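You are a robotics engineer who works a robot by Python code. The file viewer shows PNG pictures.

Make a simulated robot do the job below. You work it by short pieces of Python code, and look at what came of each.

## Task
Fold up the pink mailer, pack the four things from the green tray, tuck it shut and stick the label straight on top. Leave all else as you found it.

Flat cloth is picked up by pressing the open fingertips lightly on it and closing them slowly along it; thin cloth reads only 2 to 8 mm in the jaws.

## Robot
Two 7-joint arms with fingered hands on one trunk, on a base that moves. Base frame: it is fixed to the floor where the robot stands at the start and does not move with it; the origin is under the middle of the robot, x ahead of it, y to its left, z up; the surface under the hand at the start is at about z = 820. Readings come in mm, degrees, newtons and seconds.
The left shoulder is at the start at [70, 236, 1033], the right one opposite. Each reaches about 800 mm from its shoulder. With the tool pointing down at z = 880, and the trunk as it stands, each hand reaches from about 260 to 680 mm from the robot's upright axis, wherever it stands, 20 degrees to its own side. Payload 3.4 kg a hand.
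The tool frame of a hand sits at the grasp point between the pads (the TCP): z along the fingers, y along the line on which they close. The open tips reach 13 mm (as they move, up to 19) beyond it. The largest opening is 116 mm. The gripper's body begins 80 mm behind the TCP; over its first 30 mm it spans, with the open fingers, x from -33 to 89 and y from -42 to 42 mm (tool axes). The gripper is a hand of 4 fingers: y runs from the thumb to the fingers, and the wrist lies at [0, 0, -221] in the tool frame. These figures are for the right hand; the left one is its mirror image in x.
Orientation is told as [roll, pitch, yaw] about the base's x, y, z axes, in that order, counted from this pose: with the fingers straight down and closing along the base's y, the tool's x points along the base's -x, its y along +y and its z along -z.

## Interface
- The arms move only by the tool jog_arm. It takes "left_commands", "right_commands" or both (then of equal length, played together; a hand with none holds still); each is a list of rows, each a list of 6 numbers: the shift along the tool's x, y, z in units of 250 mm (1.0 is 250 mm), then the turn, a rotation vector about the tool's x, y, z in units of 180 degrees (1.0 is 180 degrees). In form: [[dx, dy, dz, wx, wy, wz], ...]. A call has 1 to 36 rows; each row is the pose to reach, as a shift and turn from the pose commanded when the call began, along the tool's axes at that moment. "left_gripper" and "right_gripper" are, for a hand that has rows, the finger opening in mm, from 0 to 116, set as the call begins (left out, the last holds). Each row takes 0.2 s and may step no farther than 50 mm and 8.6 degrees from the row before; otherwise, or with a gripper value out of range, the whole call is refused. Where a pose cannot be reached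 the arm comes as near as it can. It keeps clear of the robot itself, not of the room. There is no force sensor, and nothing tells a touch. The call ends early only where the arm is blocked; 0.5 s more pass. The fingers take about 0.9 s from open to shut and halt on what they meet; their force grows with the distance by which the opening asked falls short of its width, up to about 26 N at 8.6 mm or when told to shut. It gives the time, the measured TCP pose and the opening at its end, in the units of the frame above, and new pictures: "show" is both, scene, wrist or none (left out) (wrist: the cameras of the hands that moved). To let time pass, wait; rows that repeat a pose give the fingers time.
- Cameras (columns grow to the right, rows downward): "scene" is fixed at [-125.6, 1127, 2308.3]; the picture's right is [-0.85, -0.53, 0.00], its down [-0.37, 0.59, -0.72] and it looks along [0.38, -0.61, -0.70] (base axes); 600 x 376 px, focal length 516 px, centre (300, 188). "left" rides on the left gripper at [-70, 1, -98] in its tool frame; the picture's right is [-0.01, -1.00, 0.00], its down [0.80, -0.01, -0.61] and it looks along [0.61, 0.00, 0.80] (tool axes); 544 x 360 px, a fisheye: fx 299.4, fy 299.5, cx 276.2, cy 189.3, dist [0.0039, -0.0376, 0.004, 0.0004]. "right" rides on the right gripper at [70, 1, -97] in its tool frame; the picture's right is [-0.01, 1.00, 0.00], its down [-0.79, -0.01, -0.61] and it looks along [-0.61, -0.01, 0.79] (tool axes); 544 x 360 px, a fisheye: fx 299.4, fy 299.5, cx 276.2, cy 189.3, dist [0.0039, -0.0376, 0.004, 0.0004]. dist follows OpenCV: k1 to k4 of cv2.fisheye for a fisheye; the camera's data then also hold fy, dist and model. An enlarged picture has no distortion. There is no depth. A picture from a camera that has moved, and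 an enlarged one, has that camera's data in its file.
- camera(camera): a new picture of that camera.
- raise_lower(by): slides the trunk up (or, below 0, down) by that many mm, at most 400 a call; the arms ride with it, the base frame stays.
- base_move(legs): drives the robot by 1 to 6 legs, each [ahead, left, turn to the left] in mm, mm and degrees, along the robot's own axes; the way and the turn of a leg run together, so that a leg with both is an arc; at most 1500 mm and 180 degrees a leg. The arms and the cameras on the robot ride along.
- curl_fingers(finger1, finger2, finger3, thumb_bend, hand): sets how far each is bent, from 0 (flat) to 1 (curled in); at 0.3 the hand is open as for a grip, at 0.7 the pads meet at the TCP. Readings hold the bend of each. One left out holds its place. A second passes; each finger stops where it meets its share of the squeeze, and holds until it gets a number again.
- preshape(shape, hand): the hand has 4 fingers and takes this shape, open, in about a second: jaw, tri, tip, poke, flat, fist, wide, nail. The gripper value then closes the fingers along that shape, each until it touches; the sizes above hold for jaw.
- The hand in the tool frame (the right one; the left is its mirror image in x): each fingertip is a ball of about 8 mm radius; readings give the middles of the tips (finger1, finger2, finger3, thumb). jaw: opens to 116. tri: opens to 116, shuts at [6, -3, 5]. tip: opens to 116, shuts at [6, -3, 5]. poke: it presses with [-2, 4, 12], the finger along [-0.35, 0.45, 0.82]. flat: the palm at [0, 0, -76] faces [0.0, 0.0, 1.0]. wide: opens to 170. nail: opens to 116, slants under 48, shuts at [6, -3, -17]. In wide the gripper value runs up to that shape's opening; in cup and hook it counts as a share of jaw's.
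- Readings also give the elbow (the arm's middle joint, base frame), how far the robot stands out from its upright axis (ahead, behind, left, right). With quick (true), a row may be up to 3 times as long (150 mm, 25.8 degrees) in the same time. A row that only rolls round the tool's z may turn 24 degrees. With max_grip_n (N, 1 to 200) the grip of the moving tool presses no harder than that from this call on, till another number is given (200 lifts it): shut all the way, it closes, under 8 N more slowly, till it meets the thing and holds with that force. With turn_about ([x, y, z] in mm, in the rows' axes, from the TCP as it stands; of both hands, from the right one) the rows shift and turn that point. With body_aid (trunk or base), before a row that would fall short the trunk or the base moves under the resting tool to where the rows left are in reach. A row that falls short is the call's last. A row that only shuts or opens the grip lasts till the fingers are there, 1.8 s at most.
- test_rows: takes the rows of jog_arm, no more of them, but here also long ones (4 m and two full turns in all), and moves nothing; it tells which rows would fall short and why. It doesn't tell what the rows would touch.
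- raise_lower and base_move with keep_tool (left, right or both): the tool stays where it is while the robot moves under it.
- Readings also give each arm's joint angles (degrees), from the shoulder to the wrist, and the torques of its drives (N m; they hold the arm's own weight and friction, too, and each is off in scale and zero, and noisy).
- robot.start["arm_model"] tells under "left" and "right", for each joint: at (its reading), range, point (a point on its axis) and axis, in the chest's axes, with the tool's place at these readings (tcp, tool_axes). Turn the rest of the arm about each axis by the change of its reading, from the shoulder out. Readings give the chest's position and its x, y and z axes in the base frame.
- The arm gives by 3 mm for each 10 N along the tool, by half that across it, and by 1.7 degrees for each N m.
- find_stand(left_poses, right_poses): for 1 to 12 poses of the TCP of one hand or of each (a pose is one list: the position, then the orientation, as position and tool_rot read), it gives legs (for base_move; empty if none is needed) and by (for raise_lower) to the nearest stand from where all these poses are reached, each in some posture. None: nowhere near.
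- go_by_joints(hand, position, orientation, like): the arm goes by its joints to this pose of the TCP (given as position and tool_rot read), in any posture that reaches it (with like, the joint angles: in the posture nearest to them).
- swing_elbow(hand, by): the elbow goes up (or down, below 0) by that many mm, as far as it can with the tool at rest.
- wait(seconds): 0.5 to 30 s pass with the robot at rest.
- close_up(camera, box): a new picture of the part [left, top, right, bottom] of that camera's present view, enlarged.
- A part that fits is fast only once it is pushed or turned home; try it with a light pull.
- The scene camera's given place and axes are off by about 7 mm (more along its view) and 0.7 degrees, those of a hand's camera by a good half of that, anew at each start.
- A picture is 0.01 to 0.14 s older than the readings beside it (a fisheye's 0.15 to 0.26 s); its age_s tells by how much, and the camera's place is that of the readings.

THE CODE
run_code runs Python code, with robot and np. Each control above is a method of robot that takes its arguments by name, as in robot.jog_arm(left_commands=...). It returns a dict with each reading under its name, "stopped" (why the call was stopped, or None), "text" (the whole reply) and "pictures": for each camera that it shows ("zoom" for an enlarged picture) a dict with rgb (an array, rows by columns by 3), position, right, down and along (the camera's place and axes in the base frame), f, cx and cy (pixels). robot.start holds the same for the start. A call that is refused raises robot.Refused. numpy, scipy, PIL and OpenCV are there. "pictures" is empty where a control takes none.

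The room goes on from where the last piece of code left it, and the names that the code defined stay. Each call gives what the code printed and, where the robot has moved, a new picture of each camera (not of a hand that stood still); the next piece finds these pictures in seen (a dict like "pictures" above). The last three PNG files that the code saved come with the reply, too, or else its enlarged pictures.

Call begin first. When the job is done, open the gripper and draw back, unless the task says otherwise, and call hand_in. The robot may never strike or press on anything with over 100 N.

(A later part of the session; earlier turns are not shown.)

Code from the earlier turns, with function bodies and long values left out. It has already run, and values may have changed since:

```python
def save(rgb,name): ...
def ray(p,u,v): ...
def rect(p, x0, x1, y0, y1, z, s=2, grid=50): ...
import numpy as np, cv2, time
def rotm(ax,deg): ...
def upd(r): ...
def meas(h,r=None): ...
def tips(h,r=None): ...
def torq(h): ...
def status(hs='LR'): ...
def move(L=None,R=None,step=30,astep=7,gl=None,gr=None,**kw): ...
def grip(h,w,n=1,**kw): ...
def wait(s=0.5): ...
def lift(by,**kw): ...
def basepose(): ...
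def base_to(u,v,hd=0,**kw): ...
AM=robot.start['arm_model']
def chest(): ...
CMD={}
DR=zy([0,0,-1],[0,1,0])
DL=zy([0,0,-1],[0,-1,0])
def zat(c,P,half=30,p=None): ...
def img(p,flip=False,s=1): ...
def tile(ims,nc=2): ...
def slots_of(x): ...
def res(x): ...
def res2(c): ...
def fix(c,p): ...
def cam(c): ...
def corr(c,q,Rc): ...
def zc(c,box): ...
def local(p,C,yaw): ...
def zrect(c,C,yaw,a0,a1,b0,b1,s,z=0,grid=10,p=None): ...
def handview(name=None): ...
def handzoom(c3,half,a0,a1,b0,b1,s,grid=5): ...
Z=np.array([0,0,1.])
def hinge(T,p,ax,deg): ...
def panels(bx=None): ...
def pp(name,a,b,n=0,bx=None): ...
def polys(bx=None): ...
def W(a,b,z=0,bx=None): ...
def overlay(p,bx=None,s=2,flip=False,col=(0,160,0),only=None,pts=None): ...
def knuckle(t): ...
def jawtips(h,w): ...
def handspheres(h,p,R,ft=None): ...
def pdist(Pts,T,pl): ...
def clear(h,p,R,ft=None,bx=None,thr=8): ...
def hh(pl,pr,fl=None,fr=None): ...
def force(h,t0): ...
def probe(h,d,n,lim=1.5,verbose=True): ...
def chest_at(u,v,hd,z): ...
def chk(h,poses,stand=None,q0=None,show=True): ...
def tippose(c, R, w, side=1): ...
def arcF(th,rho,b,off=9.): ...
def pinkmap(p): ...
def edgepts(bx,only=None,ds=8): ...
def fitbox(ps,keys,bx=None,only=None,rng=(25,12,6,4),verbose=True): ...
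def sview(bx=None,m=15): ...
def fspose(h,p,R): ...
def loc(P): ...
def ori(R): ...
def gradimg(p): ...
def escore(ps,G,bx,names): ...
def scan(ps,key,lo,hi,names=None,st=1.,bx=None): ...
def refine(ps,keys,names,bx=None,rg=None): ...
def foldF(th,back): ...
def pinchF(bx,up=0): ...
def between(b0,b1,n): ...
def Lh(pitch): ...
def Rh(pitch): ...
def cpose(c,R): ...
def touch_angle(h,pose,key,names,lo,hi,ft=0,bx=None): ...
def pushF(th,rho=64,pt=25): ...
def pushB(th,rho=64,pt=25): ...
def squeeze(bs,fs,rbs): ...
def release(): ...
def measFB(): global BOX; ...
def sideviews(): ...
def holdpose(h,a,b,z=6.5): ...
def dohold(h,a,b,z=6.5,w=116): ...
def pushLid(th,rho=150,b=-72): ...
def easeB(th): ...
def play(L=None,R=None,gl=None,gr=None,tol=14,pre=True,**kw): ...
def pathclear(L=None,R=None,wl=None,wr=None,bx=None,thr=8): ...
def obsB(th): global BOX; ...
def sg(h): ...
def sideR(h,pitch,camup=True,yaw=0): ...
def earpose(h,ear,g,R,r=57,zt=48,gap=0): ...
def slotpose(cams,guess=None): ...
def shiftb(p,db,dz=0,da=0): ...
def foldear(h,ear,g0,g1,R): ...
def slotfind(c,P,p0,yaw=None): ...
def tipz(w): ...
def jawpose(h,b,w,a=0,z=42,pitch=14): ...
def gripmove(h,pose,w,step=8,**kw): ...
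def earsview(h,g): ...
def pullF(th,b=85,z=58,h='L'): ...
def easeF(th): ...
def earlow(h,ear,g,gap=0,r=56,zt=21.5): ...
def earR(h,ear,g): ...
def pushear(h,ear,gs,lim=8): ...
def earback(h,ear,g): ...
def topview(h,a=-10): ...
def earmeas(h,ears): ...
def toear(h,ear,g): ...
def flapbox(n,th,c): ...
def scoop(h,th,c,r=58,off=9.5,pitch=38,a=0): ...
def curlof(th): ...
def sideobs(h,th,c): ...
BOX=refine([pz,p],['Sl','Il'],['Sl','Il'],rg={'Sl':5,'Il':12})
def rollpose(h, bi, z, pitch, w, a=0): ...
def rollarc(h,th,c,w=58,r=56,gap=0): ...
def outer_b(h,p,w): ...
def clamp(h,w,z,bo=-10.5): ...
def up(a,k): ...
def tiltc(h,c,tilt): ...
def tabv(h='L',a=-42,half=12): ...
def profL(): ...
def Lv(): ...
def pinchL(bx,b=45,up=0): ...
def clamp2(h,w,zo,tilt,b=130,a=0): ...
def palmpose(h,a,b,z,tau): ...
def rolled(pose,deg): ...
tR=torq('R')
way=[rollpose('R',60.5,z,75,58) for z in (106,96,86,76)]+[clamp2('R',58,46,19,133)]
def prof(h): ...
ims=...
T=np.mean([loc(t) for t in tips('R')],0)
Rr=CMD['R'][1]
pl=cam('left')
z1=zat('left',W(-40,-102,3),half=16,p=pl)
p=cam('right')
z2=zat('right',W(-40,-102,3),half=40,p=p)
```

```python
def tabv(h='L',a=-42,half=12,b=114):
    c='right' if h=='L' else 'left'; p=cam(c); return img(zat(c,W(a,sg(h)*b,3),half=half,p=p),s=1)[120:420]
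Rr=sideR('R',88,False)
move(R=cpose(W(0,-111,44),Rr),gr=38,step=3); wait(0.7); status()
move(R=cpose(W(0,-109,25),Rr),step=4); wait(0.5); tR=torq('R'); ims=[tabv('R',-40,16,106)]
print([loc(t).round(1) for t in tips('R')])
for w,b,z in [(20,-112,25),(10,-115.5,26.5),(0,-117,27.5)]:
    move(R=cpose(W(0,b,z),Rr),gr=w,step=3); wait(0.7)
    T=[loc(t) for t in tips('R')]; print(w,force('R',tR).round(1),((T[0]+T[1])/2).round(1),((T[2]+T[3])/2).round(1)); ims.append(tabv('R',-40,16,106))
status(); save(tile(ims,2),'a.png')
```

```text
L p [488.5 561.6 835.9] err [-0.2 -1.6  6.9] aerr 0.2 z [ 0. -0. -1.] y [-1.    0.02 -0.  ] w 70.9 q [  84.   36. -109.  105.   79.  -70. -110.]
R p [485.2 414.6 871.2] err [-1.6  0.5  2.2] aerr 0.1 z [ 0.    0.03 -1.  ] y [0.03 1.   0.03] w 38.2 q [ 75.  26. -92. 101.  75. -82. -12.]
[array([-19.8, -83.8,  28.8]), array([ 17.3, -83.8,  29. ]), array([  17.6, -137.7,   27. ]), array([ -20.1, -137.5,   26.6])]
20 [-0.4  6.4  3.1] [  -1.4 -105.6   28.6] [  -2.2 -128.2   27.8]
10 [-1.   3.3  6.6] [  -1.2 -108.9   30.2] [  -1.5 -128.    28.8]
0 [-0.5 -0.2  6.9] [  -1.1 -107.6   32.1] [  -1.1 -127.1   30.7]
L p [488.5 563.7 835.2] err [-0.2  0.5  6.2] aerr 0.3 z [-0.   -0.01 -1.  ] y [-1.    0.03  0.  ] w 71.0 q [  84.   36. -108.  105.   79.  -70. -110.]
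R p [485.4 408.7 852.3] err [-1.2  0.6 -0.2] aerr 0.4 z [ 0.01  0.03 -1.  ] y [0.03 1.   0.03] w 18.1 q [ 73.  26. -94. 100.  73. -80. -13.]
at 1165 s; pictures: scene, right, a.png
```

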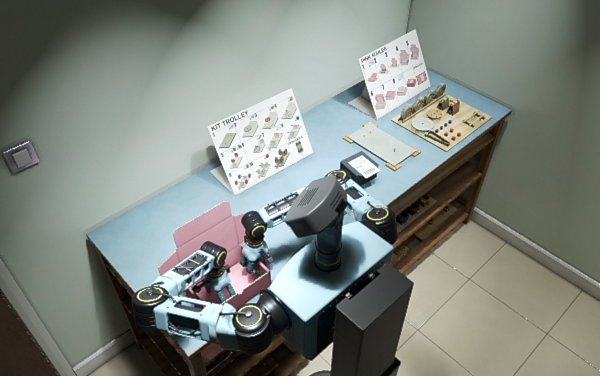

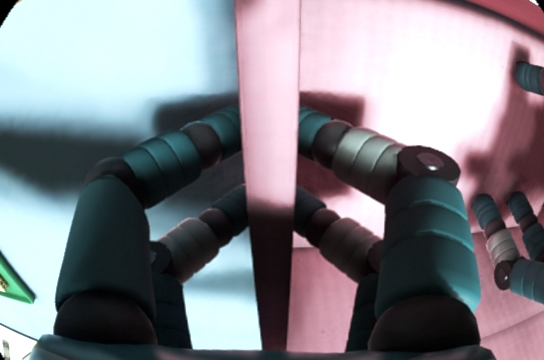

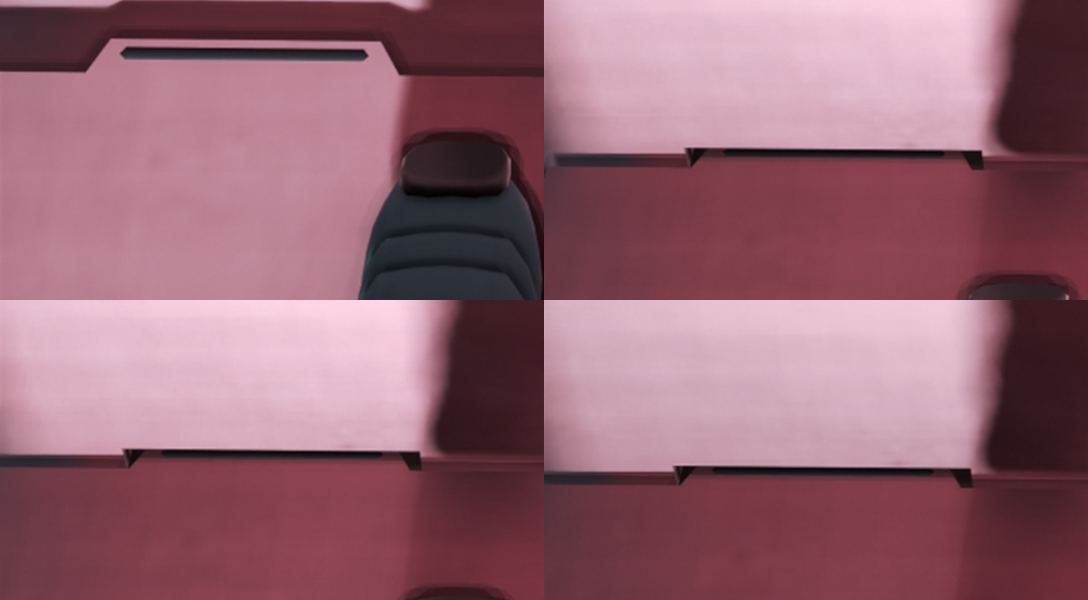

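```python
move(R=cpose(W(0,-117,25),Rr),step=2); grip('R',56,2); wait(1.0)
move(R=cpose(W(0,-117,125),Rr),step=15); wait(1.0)
save(tile([tabv('R',-40,12,114),tabv('R',40,12,114)],2),'a.png')
BOX.update(Sr=90,Mr=90,Ir=90,eFr=90,eBr=90)
pz=sview(BOX); save(overlay(pz,BOX,s=2),'b.png'); status()
```

```text
L p [488.4 562.3 835.9] err [-0.3 -0.9  6.9] aerr 0.1 z [ 0. -0. -1.] y [-1.    0.02 -0.  ] w 71.0 q [  84.   36. -109.  105.   79.  -70. -110.]
R p [485.8 407.4 950.4] err [-0.9 -0.6  0.4] aerr 0.4 z [ 0.    0.03 -1.  ] y [0.03 1.   0.03] w 55.5 q [ 82.  28. -86. 105.  84. -90. -11.]
at 1172 s; pictures: scene, right, a.png, b.png
```

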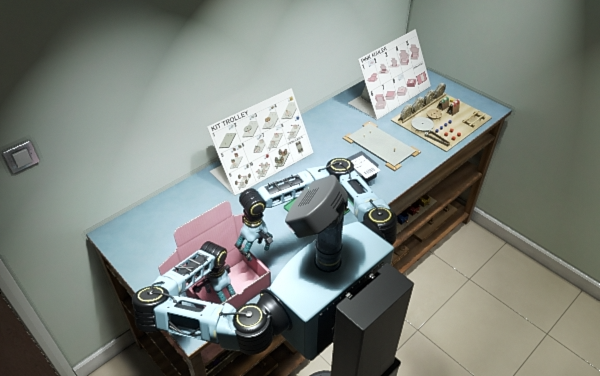

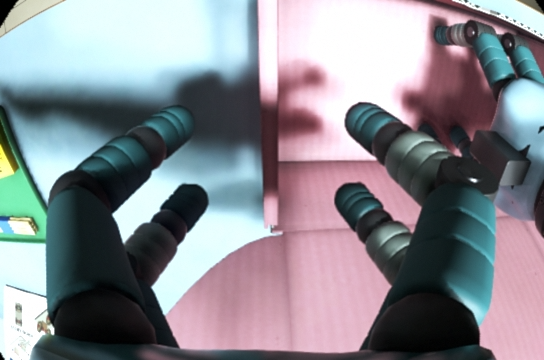

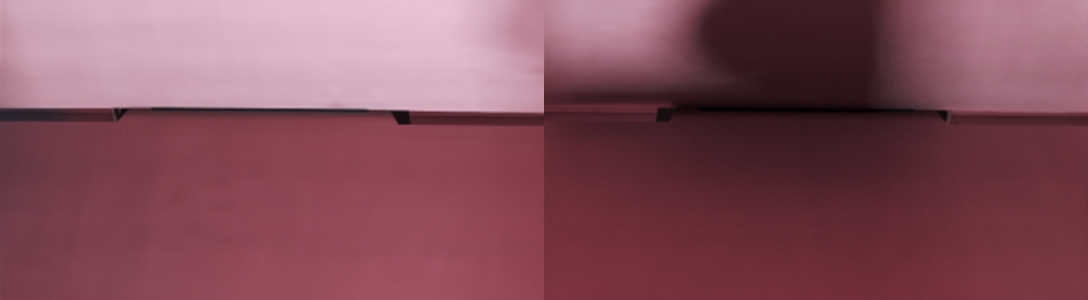

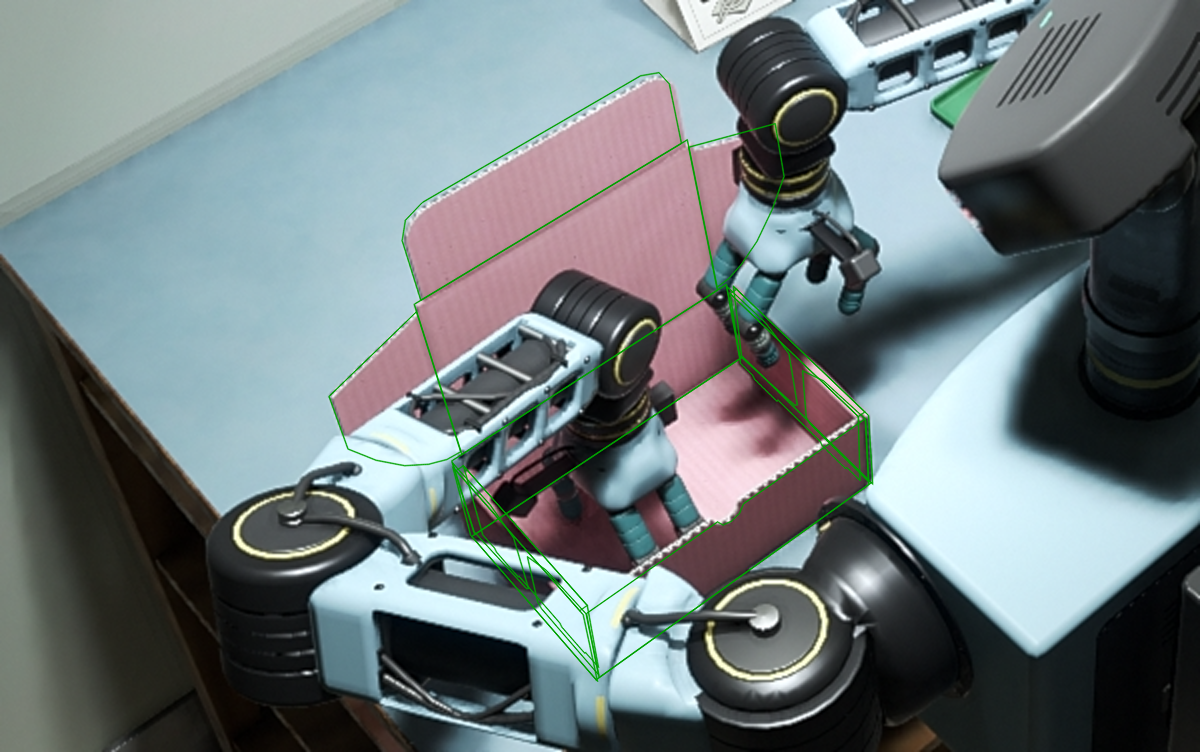

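```python
move(L=(W(-2,38,24),Lv()),step=5); move(L=(W(-4,38,135),Lv()),step=20)
move(L=[(W(-50,60,160),rotm(Z,-45)@ori(DL)),(W(-90,150,180),ori(DL))],R=[(W(-50,-170,170),ori(DR)),(np.array([440,230,1000.]),DR)],gl=116,gr=116,step=25)
base_to(80,250,0); print(basepose(),chest()[0])
move(R=(np.array([520,10,975.]),DR),step=25); wait()
p=cam('right'); save(img(p,s=2),'a.png'); save(rect(p,440,700,-160,160,826,3,50),'b.png')
s=zat('scene',[560,0,830],half=40); save(img(s,s=2),'c.png')
```

```text
(np.float64(80.2225283146133), np.float64(253.1909871042235), np.float64(0.0)) [  81.51273955  254.16328077 1198.2       ]
at 1183 s; pictures: scene, right, left, a.png, b.png, c.png
```

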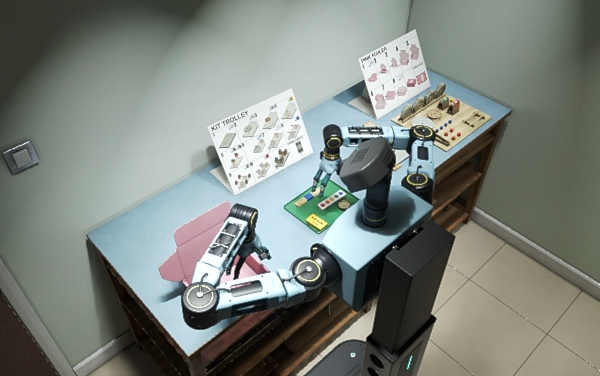

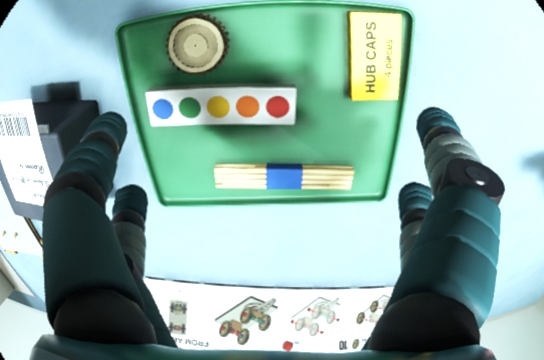

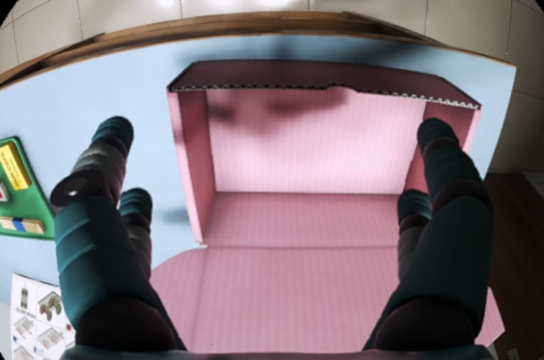

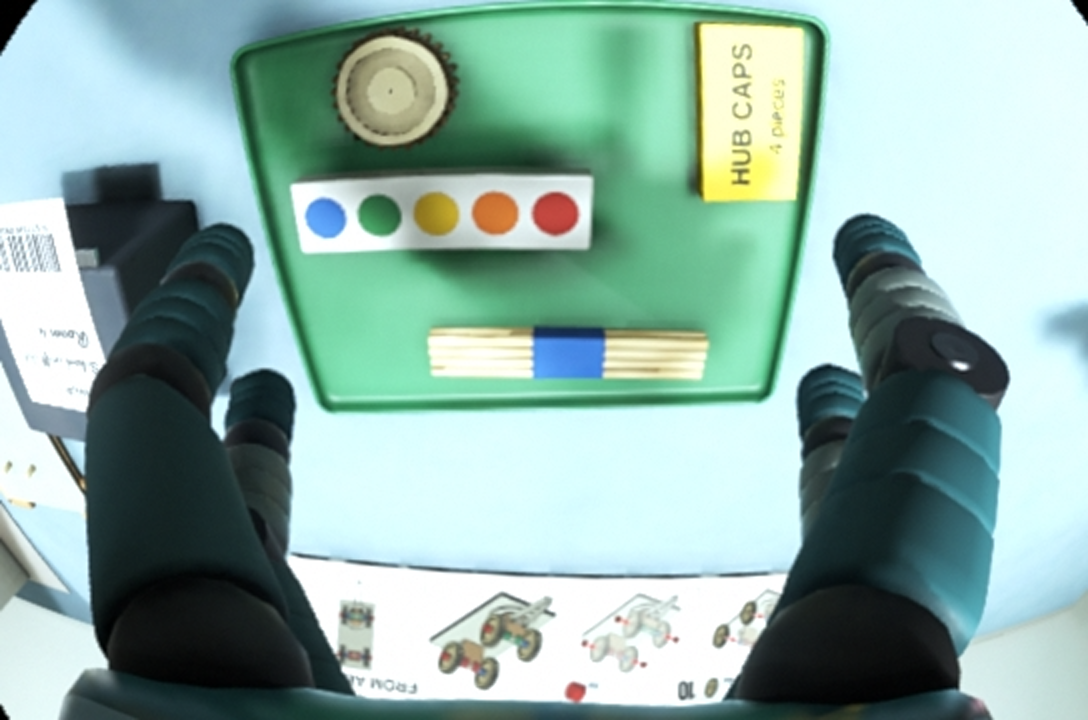

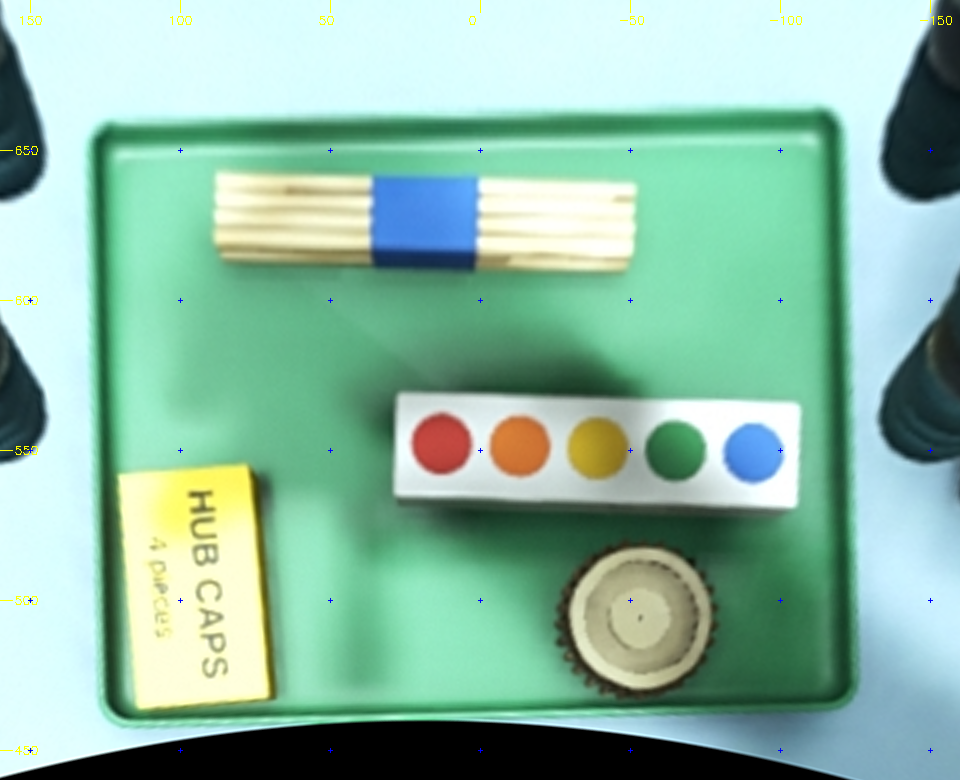

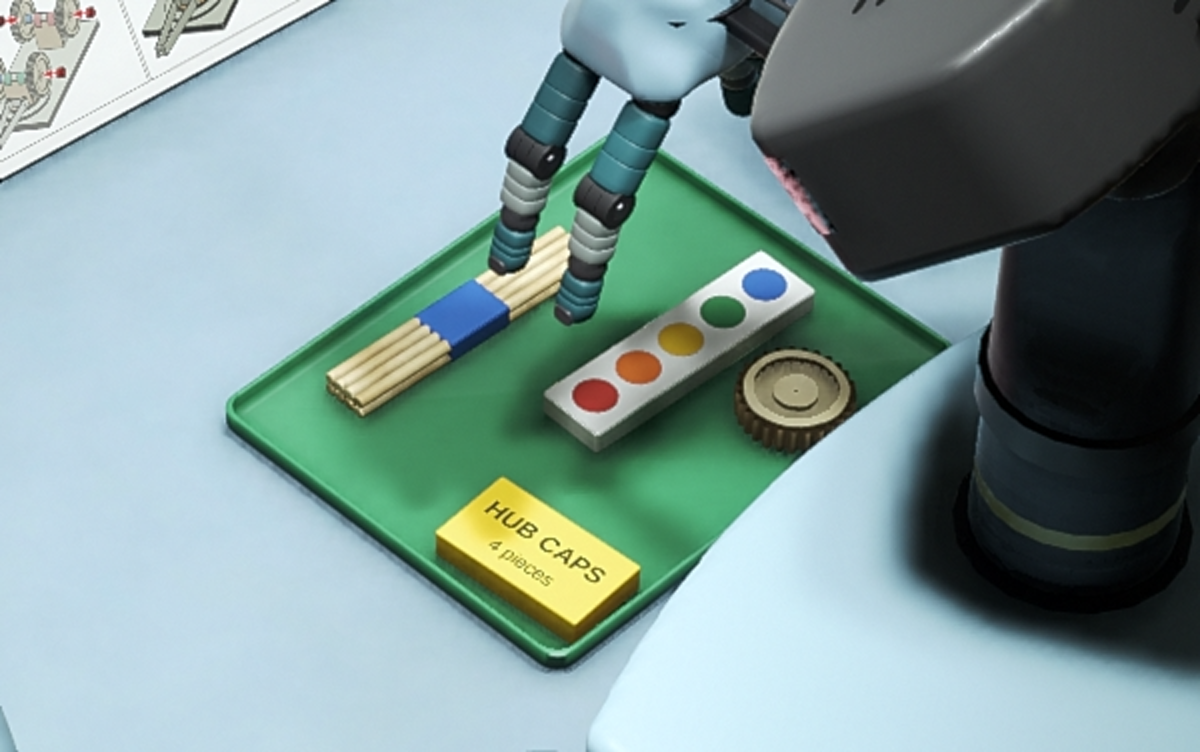

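```python
def tri(obs):
    A=np.zeros((3,3)); b=np.zeros(3); rs=[]
    for pic,(x,y),k in obs:
        o,d=ray(pic,(x+0.5)/k-0.5,(y+0.5)/k-0.5); d=d/np.linalg.norm(d); M=np.eye(3)-np.outer(d,d); A+=M; b+=M@o; rs.append((o,M))
    P=np.linalg.solve(A,b); return P,max(np.linalg.norm(M@(P-o)) for o,M in rs)
pairs={'hub':[((700,24),(640,566)),((803,29),(572,626)),((796,200),(436,535)),((705,200),(503,477))],
'paint':[((292,184),(813,291)),((592,176),(597,438)),((591,248),(543,396)),((302,252),(761,251))],
'wheel':[((391,91),(796,391))],
'band':[((534,338),(508,307)),((605,339),(451,347)),((603,378),(417,319)),((533,378),(474,278))]}
OB={}
for k,v in pairs.items():
    Ps=[tri([(p,a,2),(s,b,2)]) for a,b in v]; OB[k]=np.array([q[0] for q in Ps])
    print(k,[(q[0].round(1).tolist(),round(q[1],1)) for q in Ps],OB[k].mean(0).round(1))
print(tri([(p,(330,410),2),(s,(627,135),2)]),tri([(p,(770,398),2),(s,(228,402),2)]),tri([(p,(822,22),2),(s,(553,655),2)]))
```

```text
hub [([467.9, 68.6, 836.5], np.float64(0.8)), ([464.6, 111.1, 835.5], np.float64(0.7)), ([538.7, 116.9, 835.3], np.float64(0.2)), ([541.2, 75.5, 837.1], np.float64(0.5))] [503.1  93.  836.1]
paint [([527.6, -97.7, 838.3], np.float64(0.7)), ([533.1, 28.4, 832.9], np.float64(0.5)), ([565.5, 28.3, 833.7], np.float64(0.3)), ([561.6, -101.3, 835.4], np.float64(0.7))] [546.9 -35.6 835.1]
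wheel [([492.8, -49.7, 836.7], np.float64(0.4))] [492.8 -49.7 836.7]
band [([612.6, 2.4, 833.7], np.float64(1.0)), ([613.5, 36.1, 832.7], np.float64(0.3)), ([635.1, 35.8, 834.1], np.float64(0.1)), ([635.4, 1.2, 834.3], np.float64(0.5))] [624.2  18.9 833.7]
(array([ 649.58462324, -106.47197937,  840.97532252]), np.float64(0.08936928242373642)) (array([653.20997442, 127.36489976, 832.13513775]), np.float64(1.5235581976537411)) (array([461.42292559, 122.89664105, 829.01359958]), np.float64(2.1164070874674317))
at 1183 s; pictures: none, as the robot has not moved
```

```python
def Rz(d): return rotm(Z,d)@DR
picks={'dowel':(np.array([624.2,18.9,838.]),Rz(90-1.3)),'paint':(np.array([546.9,-35.6,838.]),Rz(90-2)),'hub':(np.array([503.1,80,838.]),Rz(4.9)),'wheel':(np.array([492.8,-49.7,838.]),Rz(0))}
places={'dowel':(W(15,0,18),Rz(90+BOX['yaw'])),'paint':(W(14,-35,18),Rz(90+BOX['yaw'])),'hub':(W(-5,53,18),Rz(BOX['yaw'])),'wheel':(W(-30,-30,18),Rz(BOX['yaw']))}
print(AM['right']['range'])
for st in [(90,410,0,1140)]:
    for k in picks:
        print(k); chk('R',[(picks[k][0]+[0,0,110],picks[k][1]),picks[k],(places[k][0]+[0,0,110],places[k][1]),places[k]],st)
```

```text
[[-66.0, 170.0], [-23.0, 147.0], [-147.0, 147.0], [2.0, 144.0], [-164.0, 164.0], [-115.0, 115.0], [-172.0, 172.0]]
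dowel
R [624.  19. 948.] e 0 0 q [  93.   58.  -89.   75.   91.  -94. -161.] mar 11 d 492 wrist/chest [ 534. -391.   29.] elb [ 327.  -44. 1149.]
R [624.  19. 838.] e 0 0 q [  77.   57.  -86.   73.   85.  -82. -162.] mar 10 d 498 wrist/chest [ 534. -391.  -81.] elb [ 329.  -40. 1104.]
R [505. 525. 948.] e 0 0 q [ 97.  -6. -93.  74.  98. -89. -98.] mar 17 d 496 wrist/chest [415. 115.  29.] elb [ 424.  231. 1173.]
R [505. 525. 838.] e 0 0 q [ 81.  -7. -95.  72.  83. -84. -99.] mar 16 d 501 wrist/chest [415. 115. -81.] elb [ 422.  234. 1095.]
paint
R [547. -36. 948.] e 0 0 q [  88.   77.  -82.   92.   90.  -96. -163.] mar 9 d 442 wrist/chest [ 457. -446.   29.] elb [ 248.  -87. 1140.]
R [547. -36. 838.] e 0 0 q [  71.   75.  -81.   90.   85.  -81. -163.] mar 9 d 449 wrist/chest [ 457. -446.  -81.] elb [ 251.  -85. 1112.]
R [503. 490. 948.] e 0 0 q [ 98.   1. -94.  83.  99. -88. -97.] mar 24 d 470 wrist/chest [413.  80.  29.] elb [ 429.  194. 1178.]
R [503. 490. 838.] e 0 0 q [ 82.   1. -96.  81.  83. -83. -97.] mar 24 d 476 wrist/chest [413.  80. -81.] elb [ 429.  197. 1101.]
hub
R [503.  80. 948.] e 0 0 q [ 89.  76. -83. 115.  92. -95. -56.] mar 20 d 359 wrist/chest [ 413. -330.   29.] elb [ 250.  -87. 1141.]
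R [503.  80. 838.] e 0 0 q [ 69.  75. -81. 113.  80. -82. -56.] mar 31 d 367 wrist/chest [ 413. -330.  -81.] elb [ 251.  -84. 1108.]
R [486. 578. 948.] e 0 0 q [ 96. -18. -92.  63.  97. -90.  -8.] mar 5 d 523 wrist/chest [396. 168.  29.] elb [ 408.  284. 1168.]
R [486. 578. 838.] e 0 0 q [ 78. -19. -93.  60.  80. -85.  -9.] mar 4 d 528 wrist/chest [396. 168. -81.] elb [ 403.  287. 1088.]
wheel
R [493. -50. 948.] e 0 0 q [ 76.  88. -70. 103.  91. -95. -75.] mar 20 d 403 wrist/chest [ 403. -460.   29.] elb [ 194. -100. 1140.]
R [493. -50. 838.] e 0 0 q [ 58.  87. -71. 101.  86. -78. -75.] mar 37 d 410 wrist/chest [ 403. -460.  -81.] elb [ 199.  -99. 1125.]
R [459. 496. 948.] e 0 0 q [100.   2. -94.  92. 100. -86.   1.] mar 25 d 443 wrist/chest [369.  86.  29.] elb [ 428.  193. 1185.]
R [459. 496. 838.] e 0 0 q [ 83.   1. -98.  90.  83. -82.   1.] mar 24 d 449 wrist/chest [369.  86. -81.] elb [ 429.  196. 1103.]
at 1183 s; pictures: none, as the robot has not moved
```

```python
move(L=(np.array([400,600,1060.]),DL),R=(np.array([480,10,1030.]),DR),step=25)
lift(-55); base_to(90,425,0); print(basepose(),chest()[0]); status()
move(R=[(np.array([560,80,975.]),Rz(-45)),(np.array([624.2,18.9,930.]),Rz(-91.3))],gr=46,step=25,astep=8); 
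move(R=(np.array([624.2,18.9,870.]),Rz(-91.3)),step=15); wait(); status()
p=cam('right'); save(overlay(p,BOX,s=2,only=['Sr'],pts=list(OB['band'])+[t-[0,0,t[2]-834] for t in tips('R')]),'a.png')
```

```text
(np.float64(88.51652379873072), np.float64(432.43620918534185), np.float64(0.3999999999999986)) [  92.78771844  432.35316502 1146.        ]
L p [ 405.5  777.9 1002.8] err [0. 0. 0.] aerr 0.0 z [-0. -0. -1.] y [ 0. -1.  0.] w 116.0 q [ 109.   96.  -91.  134.  101. -104.  -50.]
R p [490.9 189.5 974.9] err [0. 0. 0.] aerr 0.0 z [ 0.01 -0.   -1.  ] y [-0.  1. -0.] w 115.6 q [  87.   66.  -77.  122.   94. -100.  -34.]
L p [ 404.3  778.4 1003.7] err [-1.2  0.5  0.9] aerr 0.1 z [-0. -0. -1.] y [ 0. -1.  0.] w 116.0 q [ 109.   96.  -92.  134.  101. -104.  -50.]
R p [626.3  16.  869.8] err [ 2.1 -2.9 -0.2] aerr 0.1 z [ 0.  0. -1.] y [ 1.   -0.02 -0.  ] w 46.3 q [ 76.  59. -79.  73.  84. -87.  15.]
at 1192 s; pictures: scene, right, left, a.png
```

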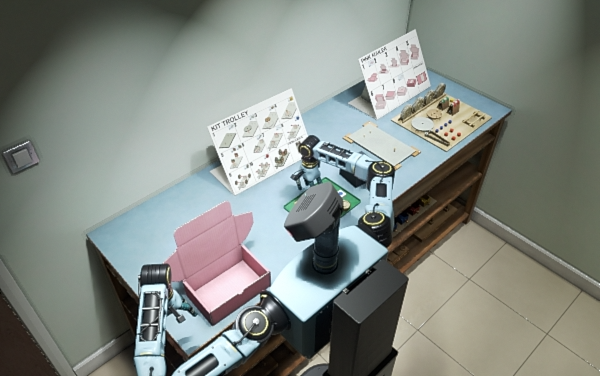

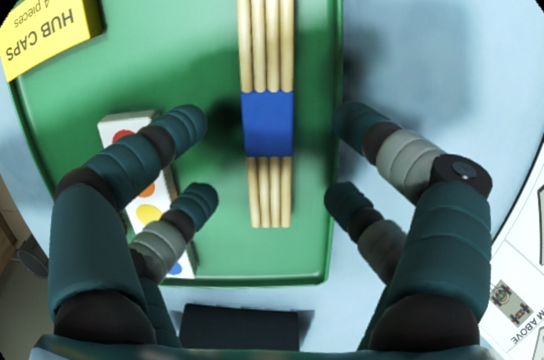

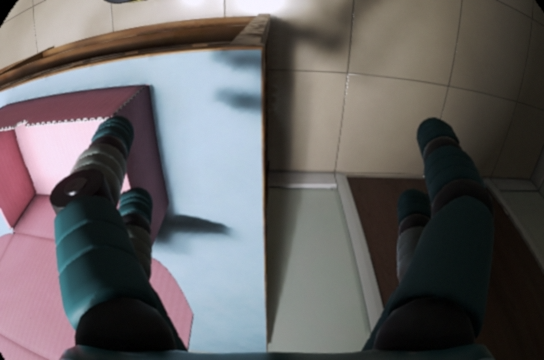

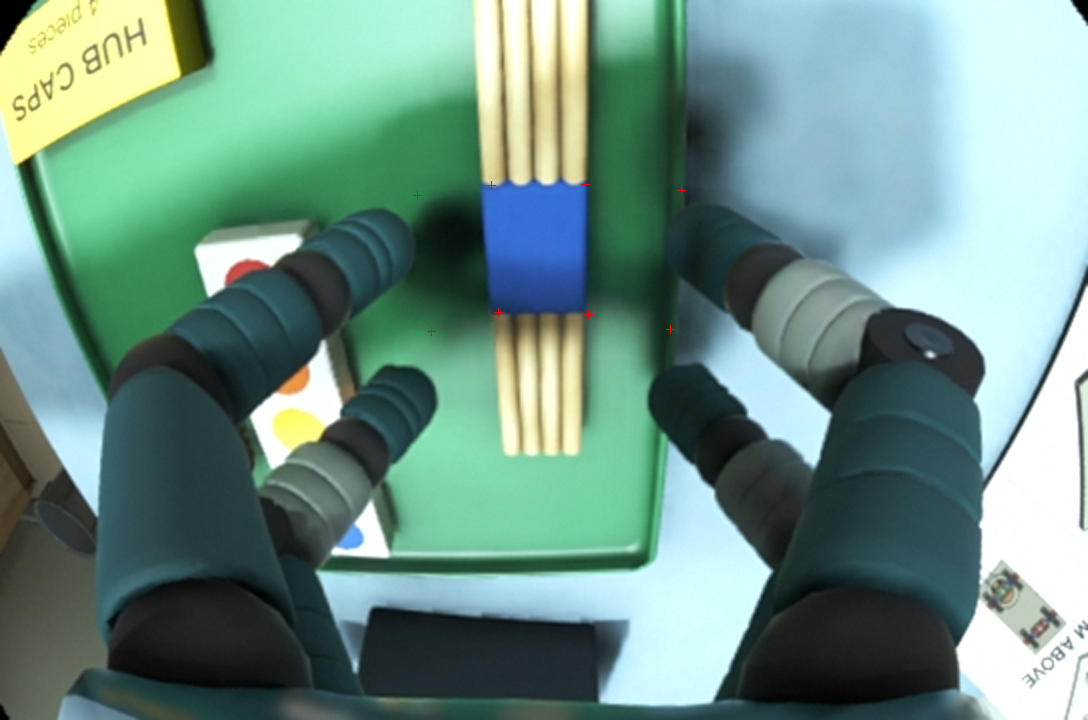

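```python
def settle(h,p,R=None,n=2,axes=(1,1,1)):
    # correct the steady offset of the arm in free air
    p=np.array(p,float)
    for i in range(n):
        e=(meas(h)[0]-p)*np.array(axes)
        if np.abs(e).max()<0.8: break
        move(**{h:(CMD[h][0]-e,R)},step=4); wait(0.5)
    return meas(h)[0]-p
move(R=(np.array([616.5,21,852.]),Rz(-91.3)),gr=36,step=6); wait(0.7); print(settle('R',[617.7,18.9,852]))
t0=torq('R'); c=CMD['R'][0].copy()
for dz in (8,11,13,15):
    move(R=(c-[0,0,dz],None),step=3); wait(0.5); m=meas('R')[0]; print(dz,m.round(1),(m-CMD['R'][0]).round(1),force('R',t0).round(1),np.round([t[2] for t in tips('R')],1))
    if force('R',t0)[2]<-6: break
p=cam('right'); save(img(p,s=2),'a.png')
```

```text
[-0.57507391 -0.3474907  -0.6       ]
8 [616.6  19.9 844.2] [ 0.1 -1.1  0.2] [-0.4 -0.4  0.3] [838.4 839.2 839.4 839.3]
11 [617.8  20.2 841.9] [ 1.3 -0.8  0.9] [ 0.  -0.2 -0.4] [836.1 836.9 837.1 837. ]
13 [619.3  17.7 839.5] [ 2.8 -3.3  0.5] [ 0.  -0.2 -0.1] [833.7 834.5 834.7 834.6]
15 [618.9  19.  838.1] [ 2.4 -2.   1.1] [ 0.3  0.1 -1.2] [832.3 833.1 833.3 833.2]
at 1199 s; pictures: scene, right, a.png
```

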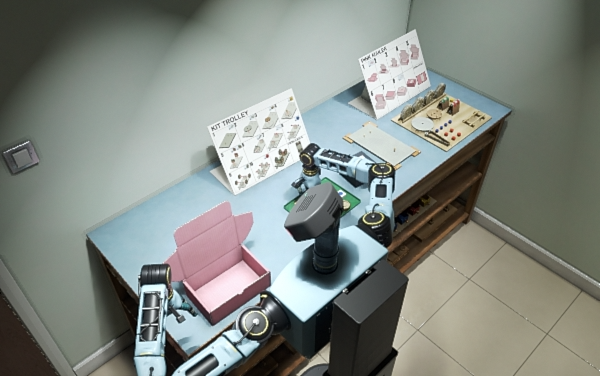

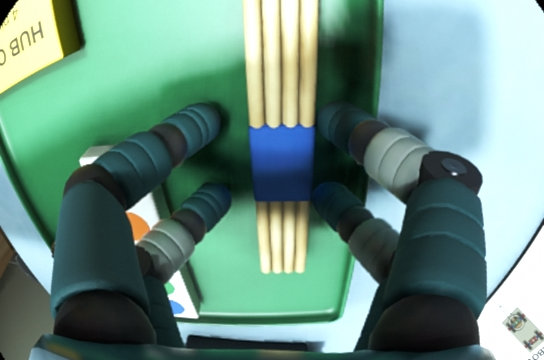

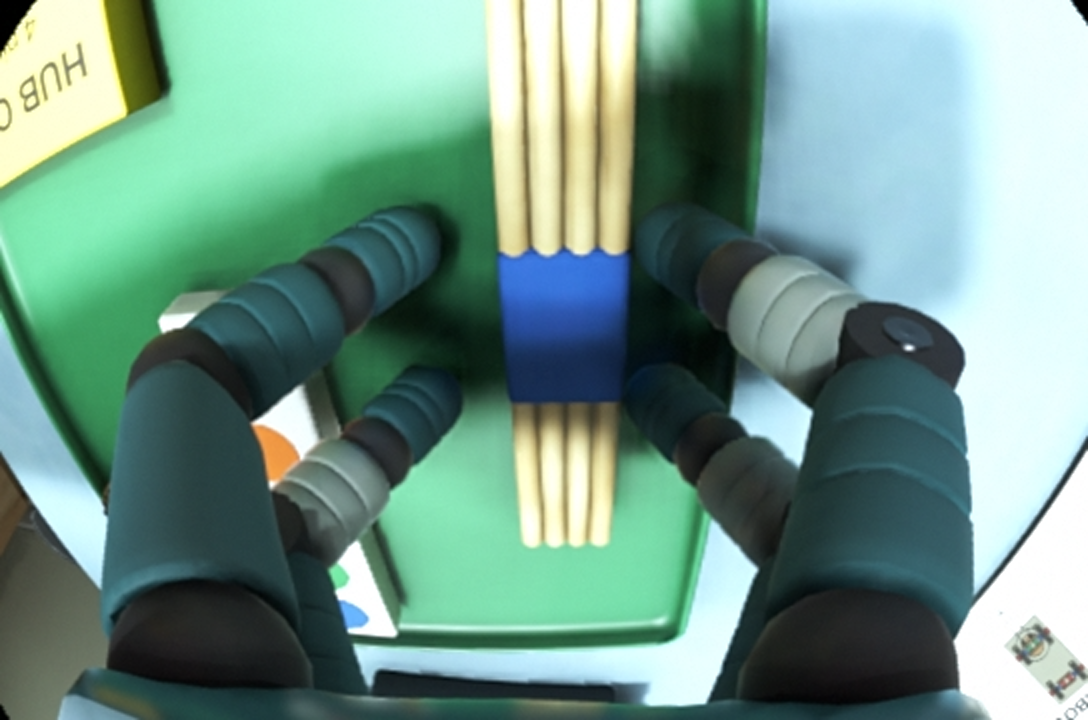

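```python
for dz in (17,19,21):
    move(R=(c-[0,0,dz],None),step=3); wait(0.5); m=meas('R')[0]; f=force('R',t0); print(dz,m.round(1),(m-CMD['R'][0]).round(1),f.round(1),np.round([t[2] for t in tips('R')],1))
    if f[2]<-4.5: break
move(R=(CMD['R'][0]+[0,0,1.5],None),step=3)
grip('R',0,2,max_grip_n=14); wait(0.7); status(); print(np.round(tips('R'),1))
z0=meas('R')[0][2]
move(R=(CMD['R'][0]+[0,0,25],None),step=5); wait(0.5); status()
p=cam('right'); save(img(p,s=2),'a.png'); s=zat('scene',[620,20,850],half=25); save(img(s,s=1.5),'b.png')
```

```text
17 [618.8  19.1 837.9] [ 2.3 -1.9  2.9] [-0.7  0.3 -5.1] [833.2 832.9 833.4 833. ]
L p [ 404.6  779.1 1004. ] err [-0.9  1.2  1.2] aerr 0.1 z [-0. -0. -1.] y [ 0. -1.  0.] w 116.0 q [ 109.   96.  -92.  134.  101. -104.  -50.]
R p [619.3  19.3 837.7] err [ 2.8 -1.7  1.2] aerr 0.1 z [ 0.  0. -1.] y [ 1.   -0.02 -0.  ] w 21.2 q [ 74.  60. -82.  74.  84. -82.  15.]
[[637.3  38.  833.5]
 [635.9   0.2 834.1]
 [600.7   0.7 833.7]
 [602.5  38.1 833.7]]
L p [ 406.5  778.2 1003.3] err [1.  0.3 0.5] aerr 0.1 z [-0. -0. -1.] y [ 0. -1.  0.] w 116.0 q [ 109.   96.  -92.  134.  101. -104.  -50.]
R p [617.3  19.9 860.8] err [ 0.8 -1.1 -0.7] aerr 0.1 z [ 0.  0. -1.] y [ 1.   -0.02 -0.  ] w 21.2 q [ 76.  61. -81.  76.  84. -85.  16.]
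at 1204 s; pictures: scene, right, a.png, b.png
```

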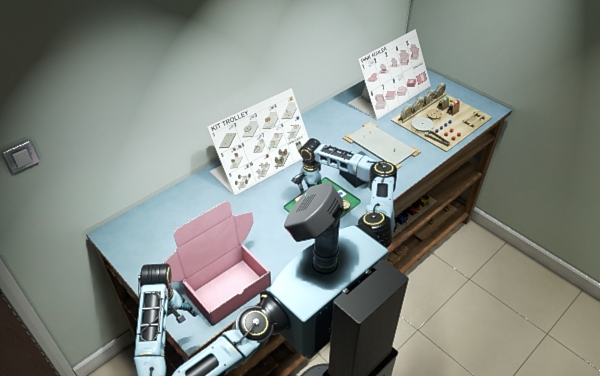

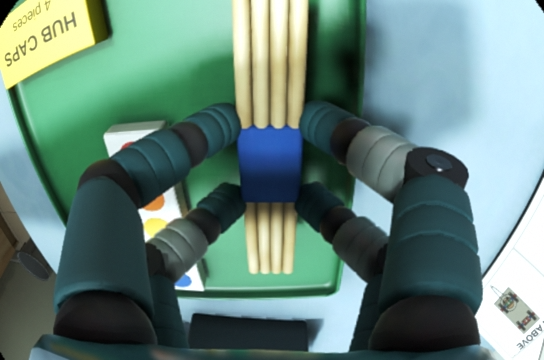

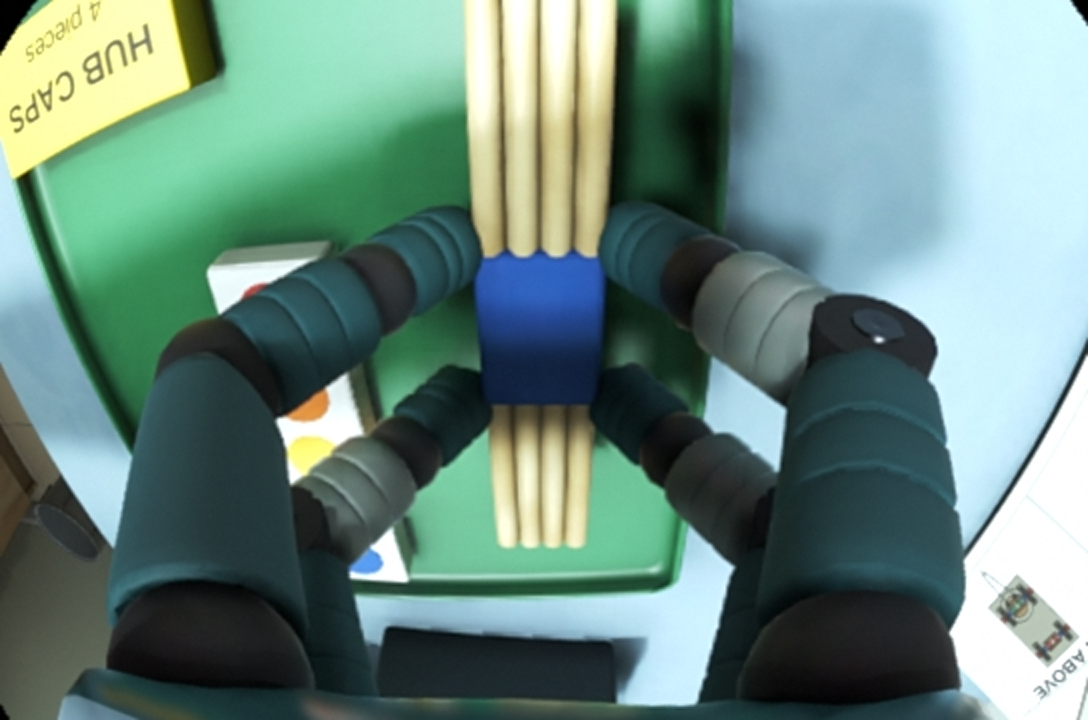

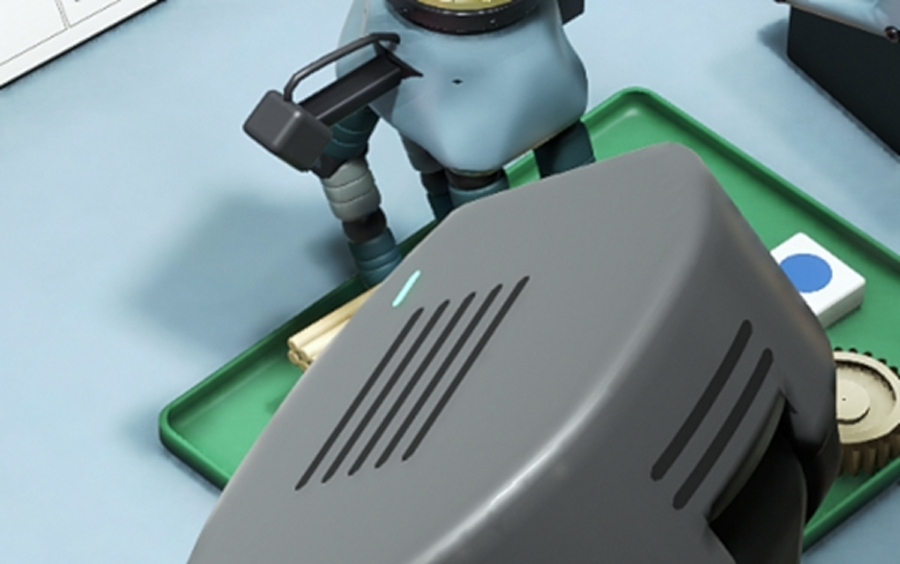

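```python
Rb=Rz(-90+BOX['yaw'])
way=[(np.array([600,30,950.]),Rz(-91.3)),(np.array([490,200,960.]),Rb),(W(-5,-130,140),Rb),(W(5,0,135),Rb)]
pathclear(R=way); move(R=way,step=22); wait(); status()
print(clear('R',W(14,0,17),Rb,21,thr=15))
move(R=(W(14,0,40),Rb),step=12); wait(); print(settle('R',W(14,0,40))); t0=torq('R'); c=CMD['R'][0].copy()
for dz in (18,21,23,25):
    move(R=(c-[0,0,dz],None),step=4); wait(0.5); m=meas('R')[0]; f=force('R',t0); print(dz,loc(m).round(1),f.round(1))
    if f[2]<-3.5 or loc(m)[2]<17.2: break
p=cam('right'); save(img(p,s=2),'a.png')
```

```text
pathclear n 44 {} hands (114, 'dist1', 'cam', 43)
L p [ 405.5  779.4 1003.1] err [0.  1.5 0.3] aerr 0.1 z [-0. -0. -1.] y [ 0. -1.  0.] w 116.0 q [ 110.   96.  -92.  134.  101. -104.  -50.]
R p [496.6 525.3 955.7] err [2.  0.2 0.7] aerr 0.1 z [ 0.  0. -1.] y [ 1.   -0.02 -0.  ] w 21.3 q [ 88.  -0. -83.  84.  87. -97.  85.]
['base-tip0 2', 'B-dist1 12', 'table-tip0 4']
[ 0.10898735 -0.70568694  0.6       ]
18 [15.1 -0.5 21.7] [-0.1  0.4 -0.3]
21 [14.8 -0.8 19.1] [-0.3  0.4 -0.5]
23 [16.5 -0.2 16.8] [-0.2  0.6 -0.6]
at 1219 s; pictures: scene, right, a.png
```

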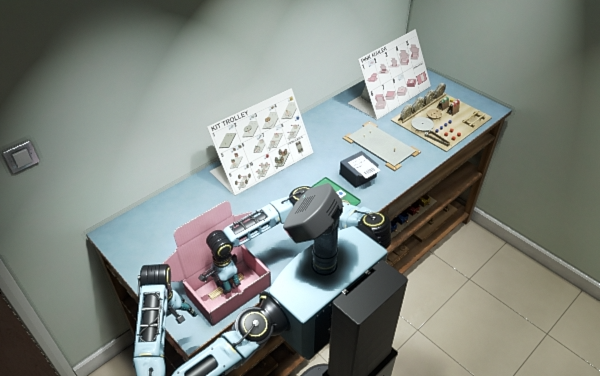

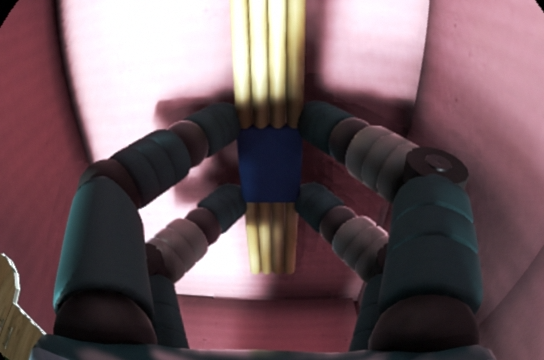

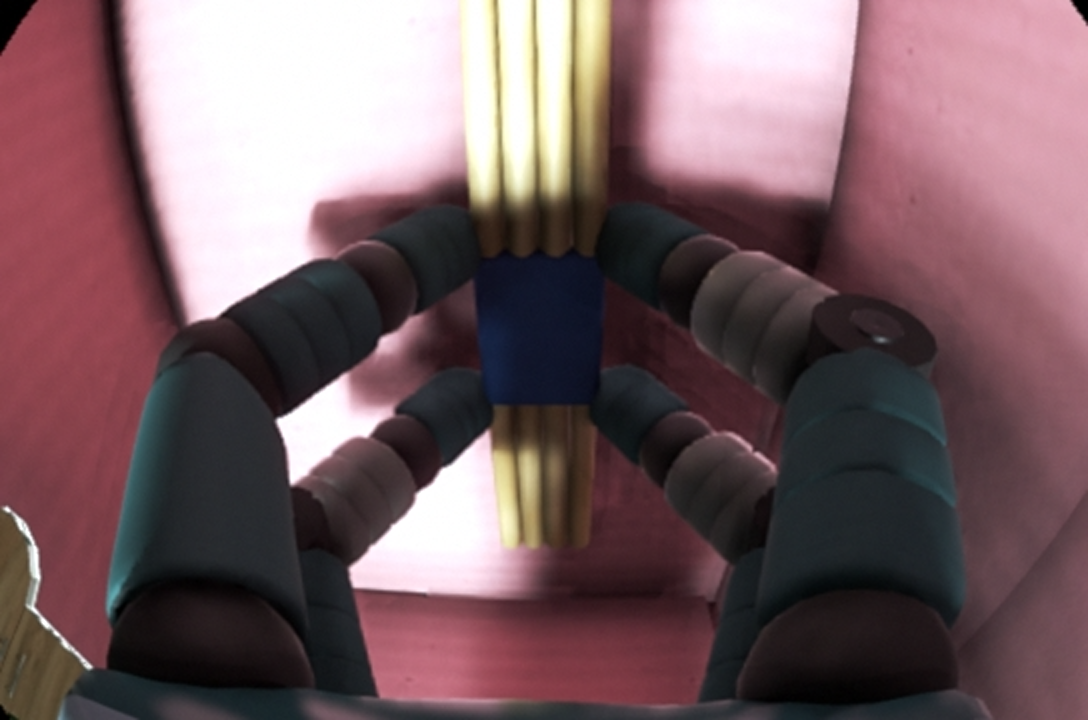

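```python
grip('R',34,2); wait(0.5)
move(R=(W(12,0,42),Rb),step=8); move(R=(W(-20,0,42),Rb),gr=0,step=10); wait(0.5)
move(R=(W(-21,0,17.5),Rb),step=6); wait(0.5); print(loc(meas('R')[0]).round(1))
move(R=(W(27,0,17.5),Rb),step=5); wait(0.5); print(loc(meas('R')[0]).round(1))
move(R=[(W(15,0,20),Rb),(W(0,0,60),Rb),(W(-5,0,135),Rb)],step=15,gr=None); grip('R',50,1); wait(0.5)
p=cam('right'); save(overlay(p,BOX,s=2),'a.png'); pz=sview(BOX); save(overlay(pz,BOX,s=2),'b.png')
```

```text
[-19.6   0.3  17.6]
[28.3  0.2 17.4]
at 1232 s; pictures: scene, right, a.png, b.png
```

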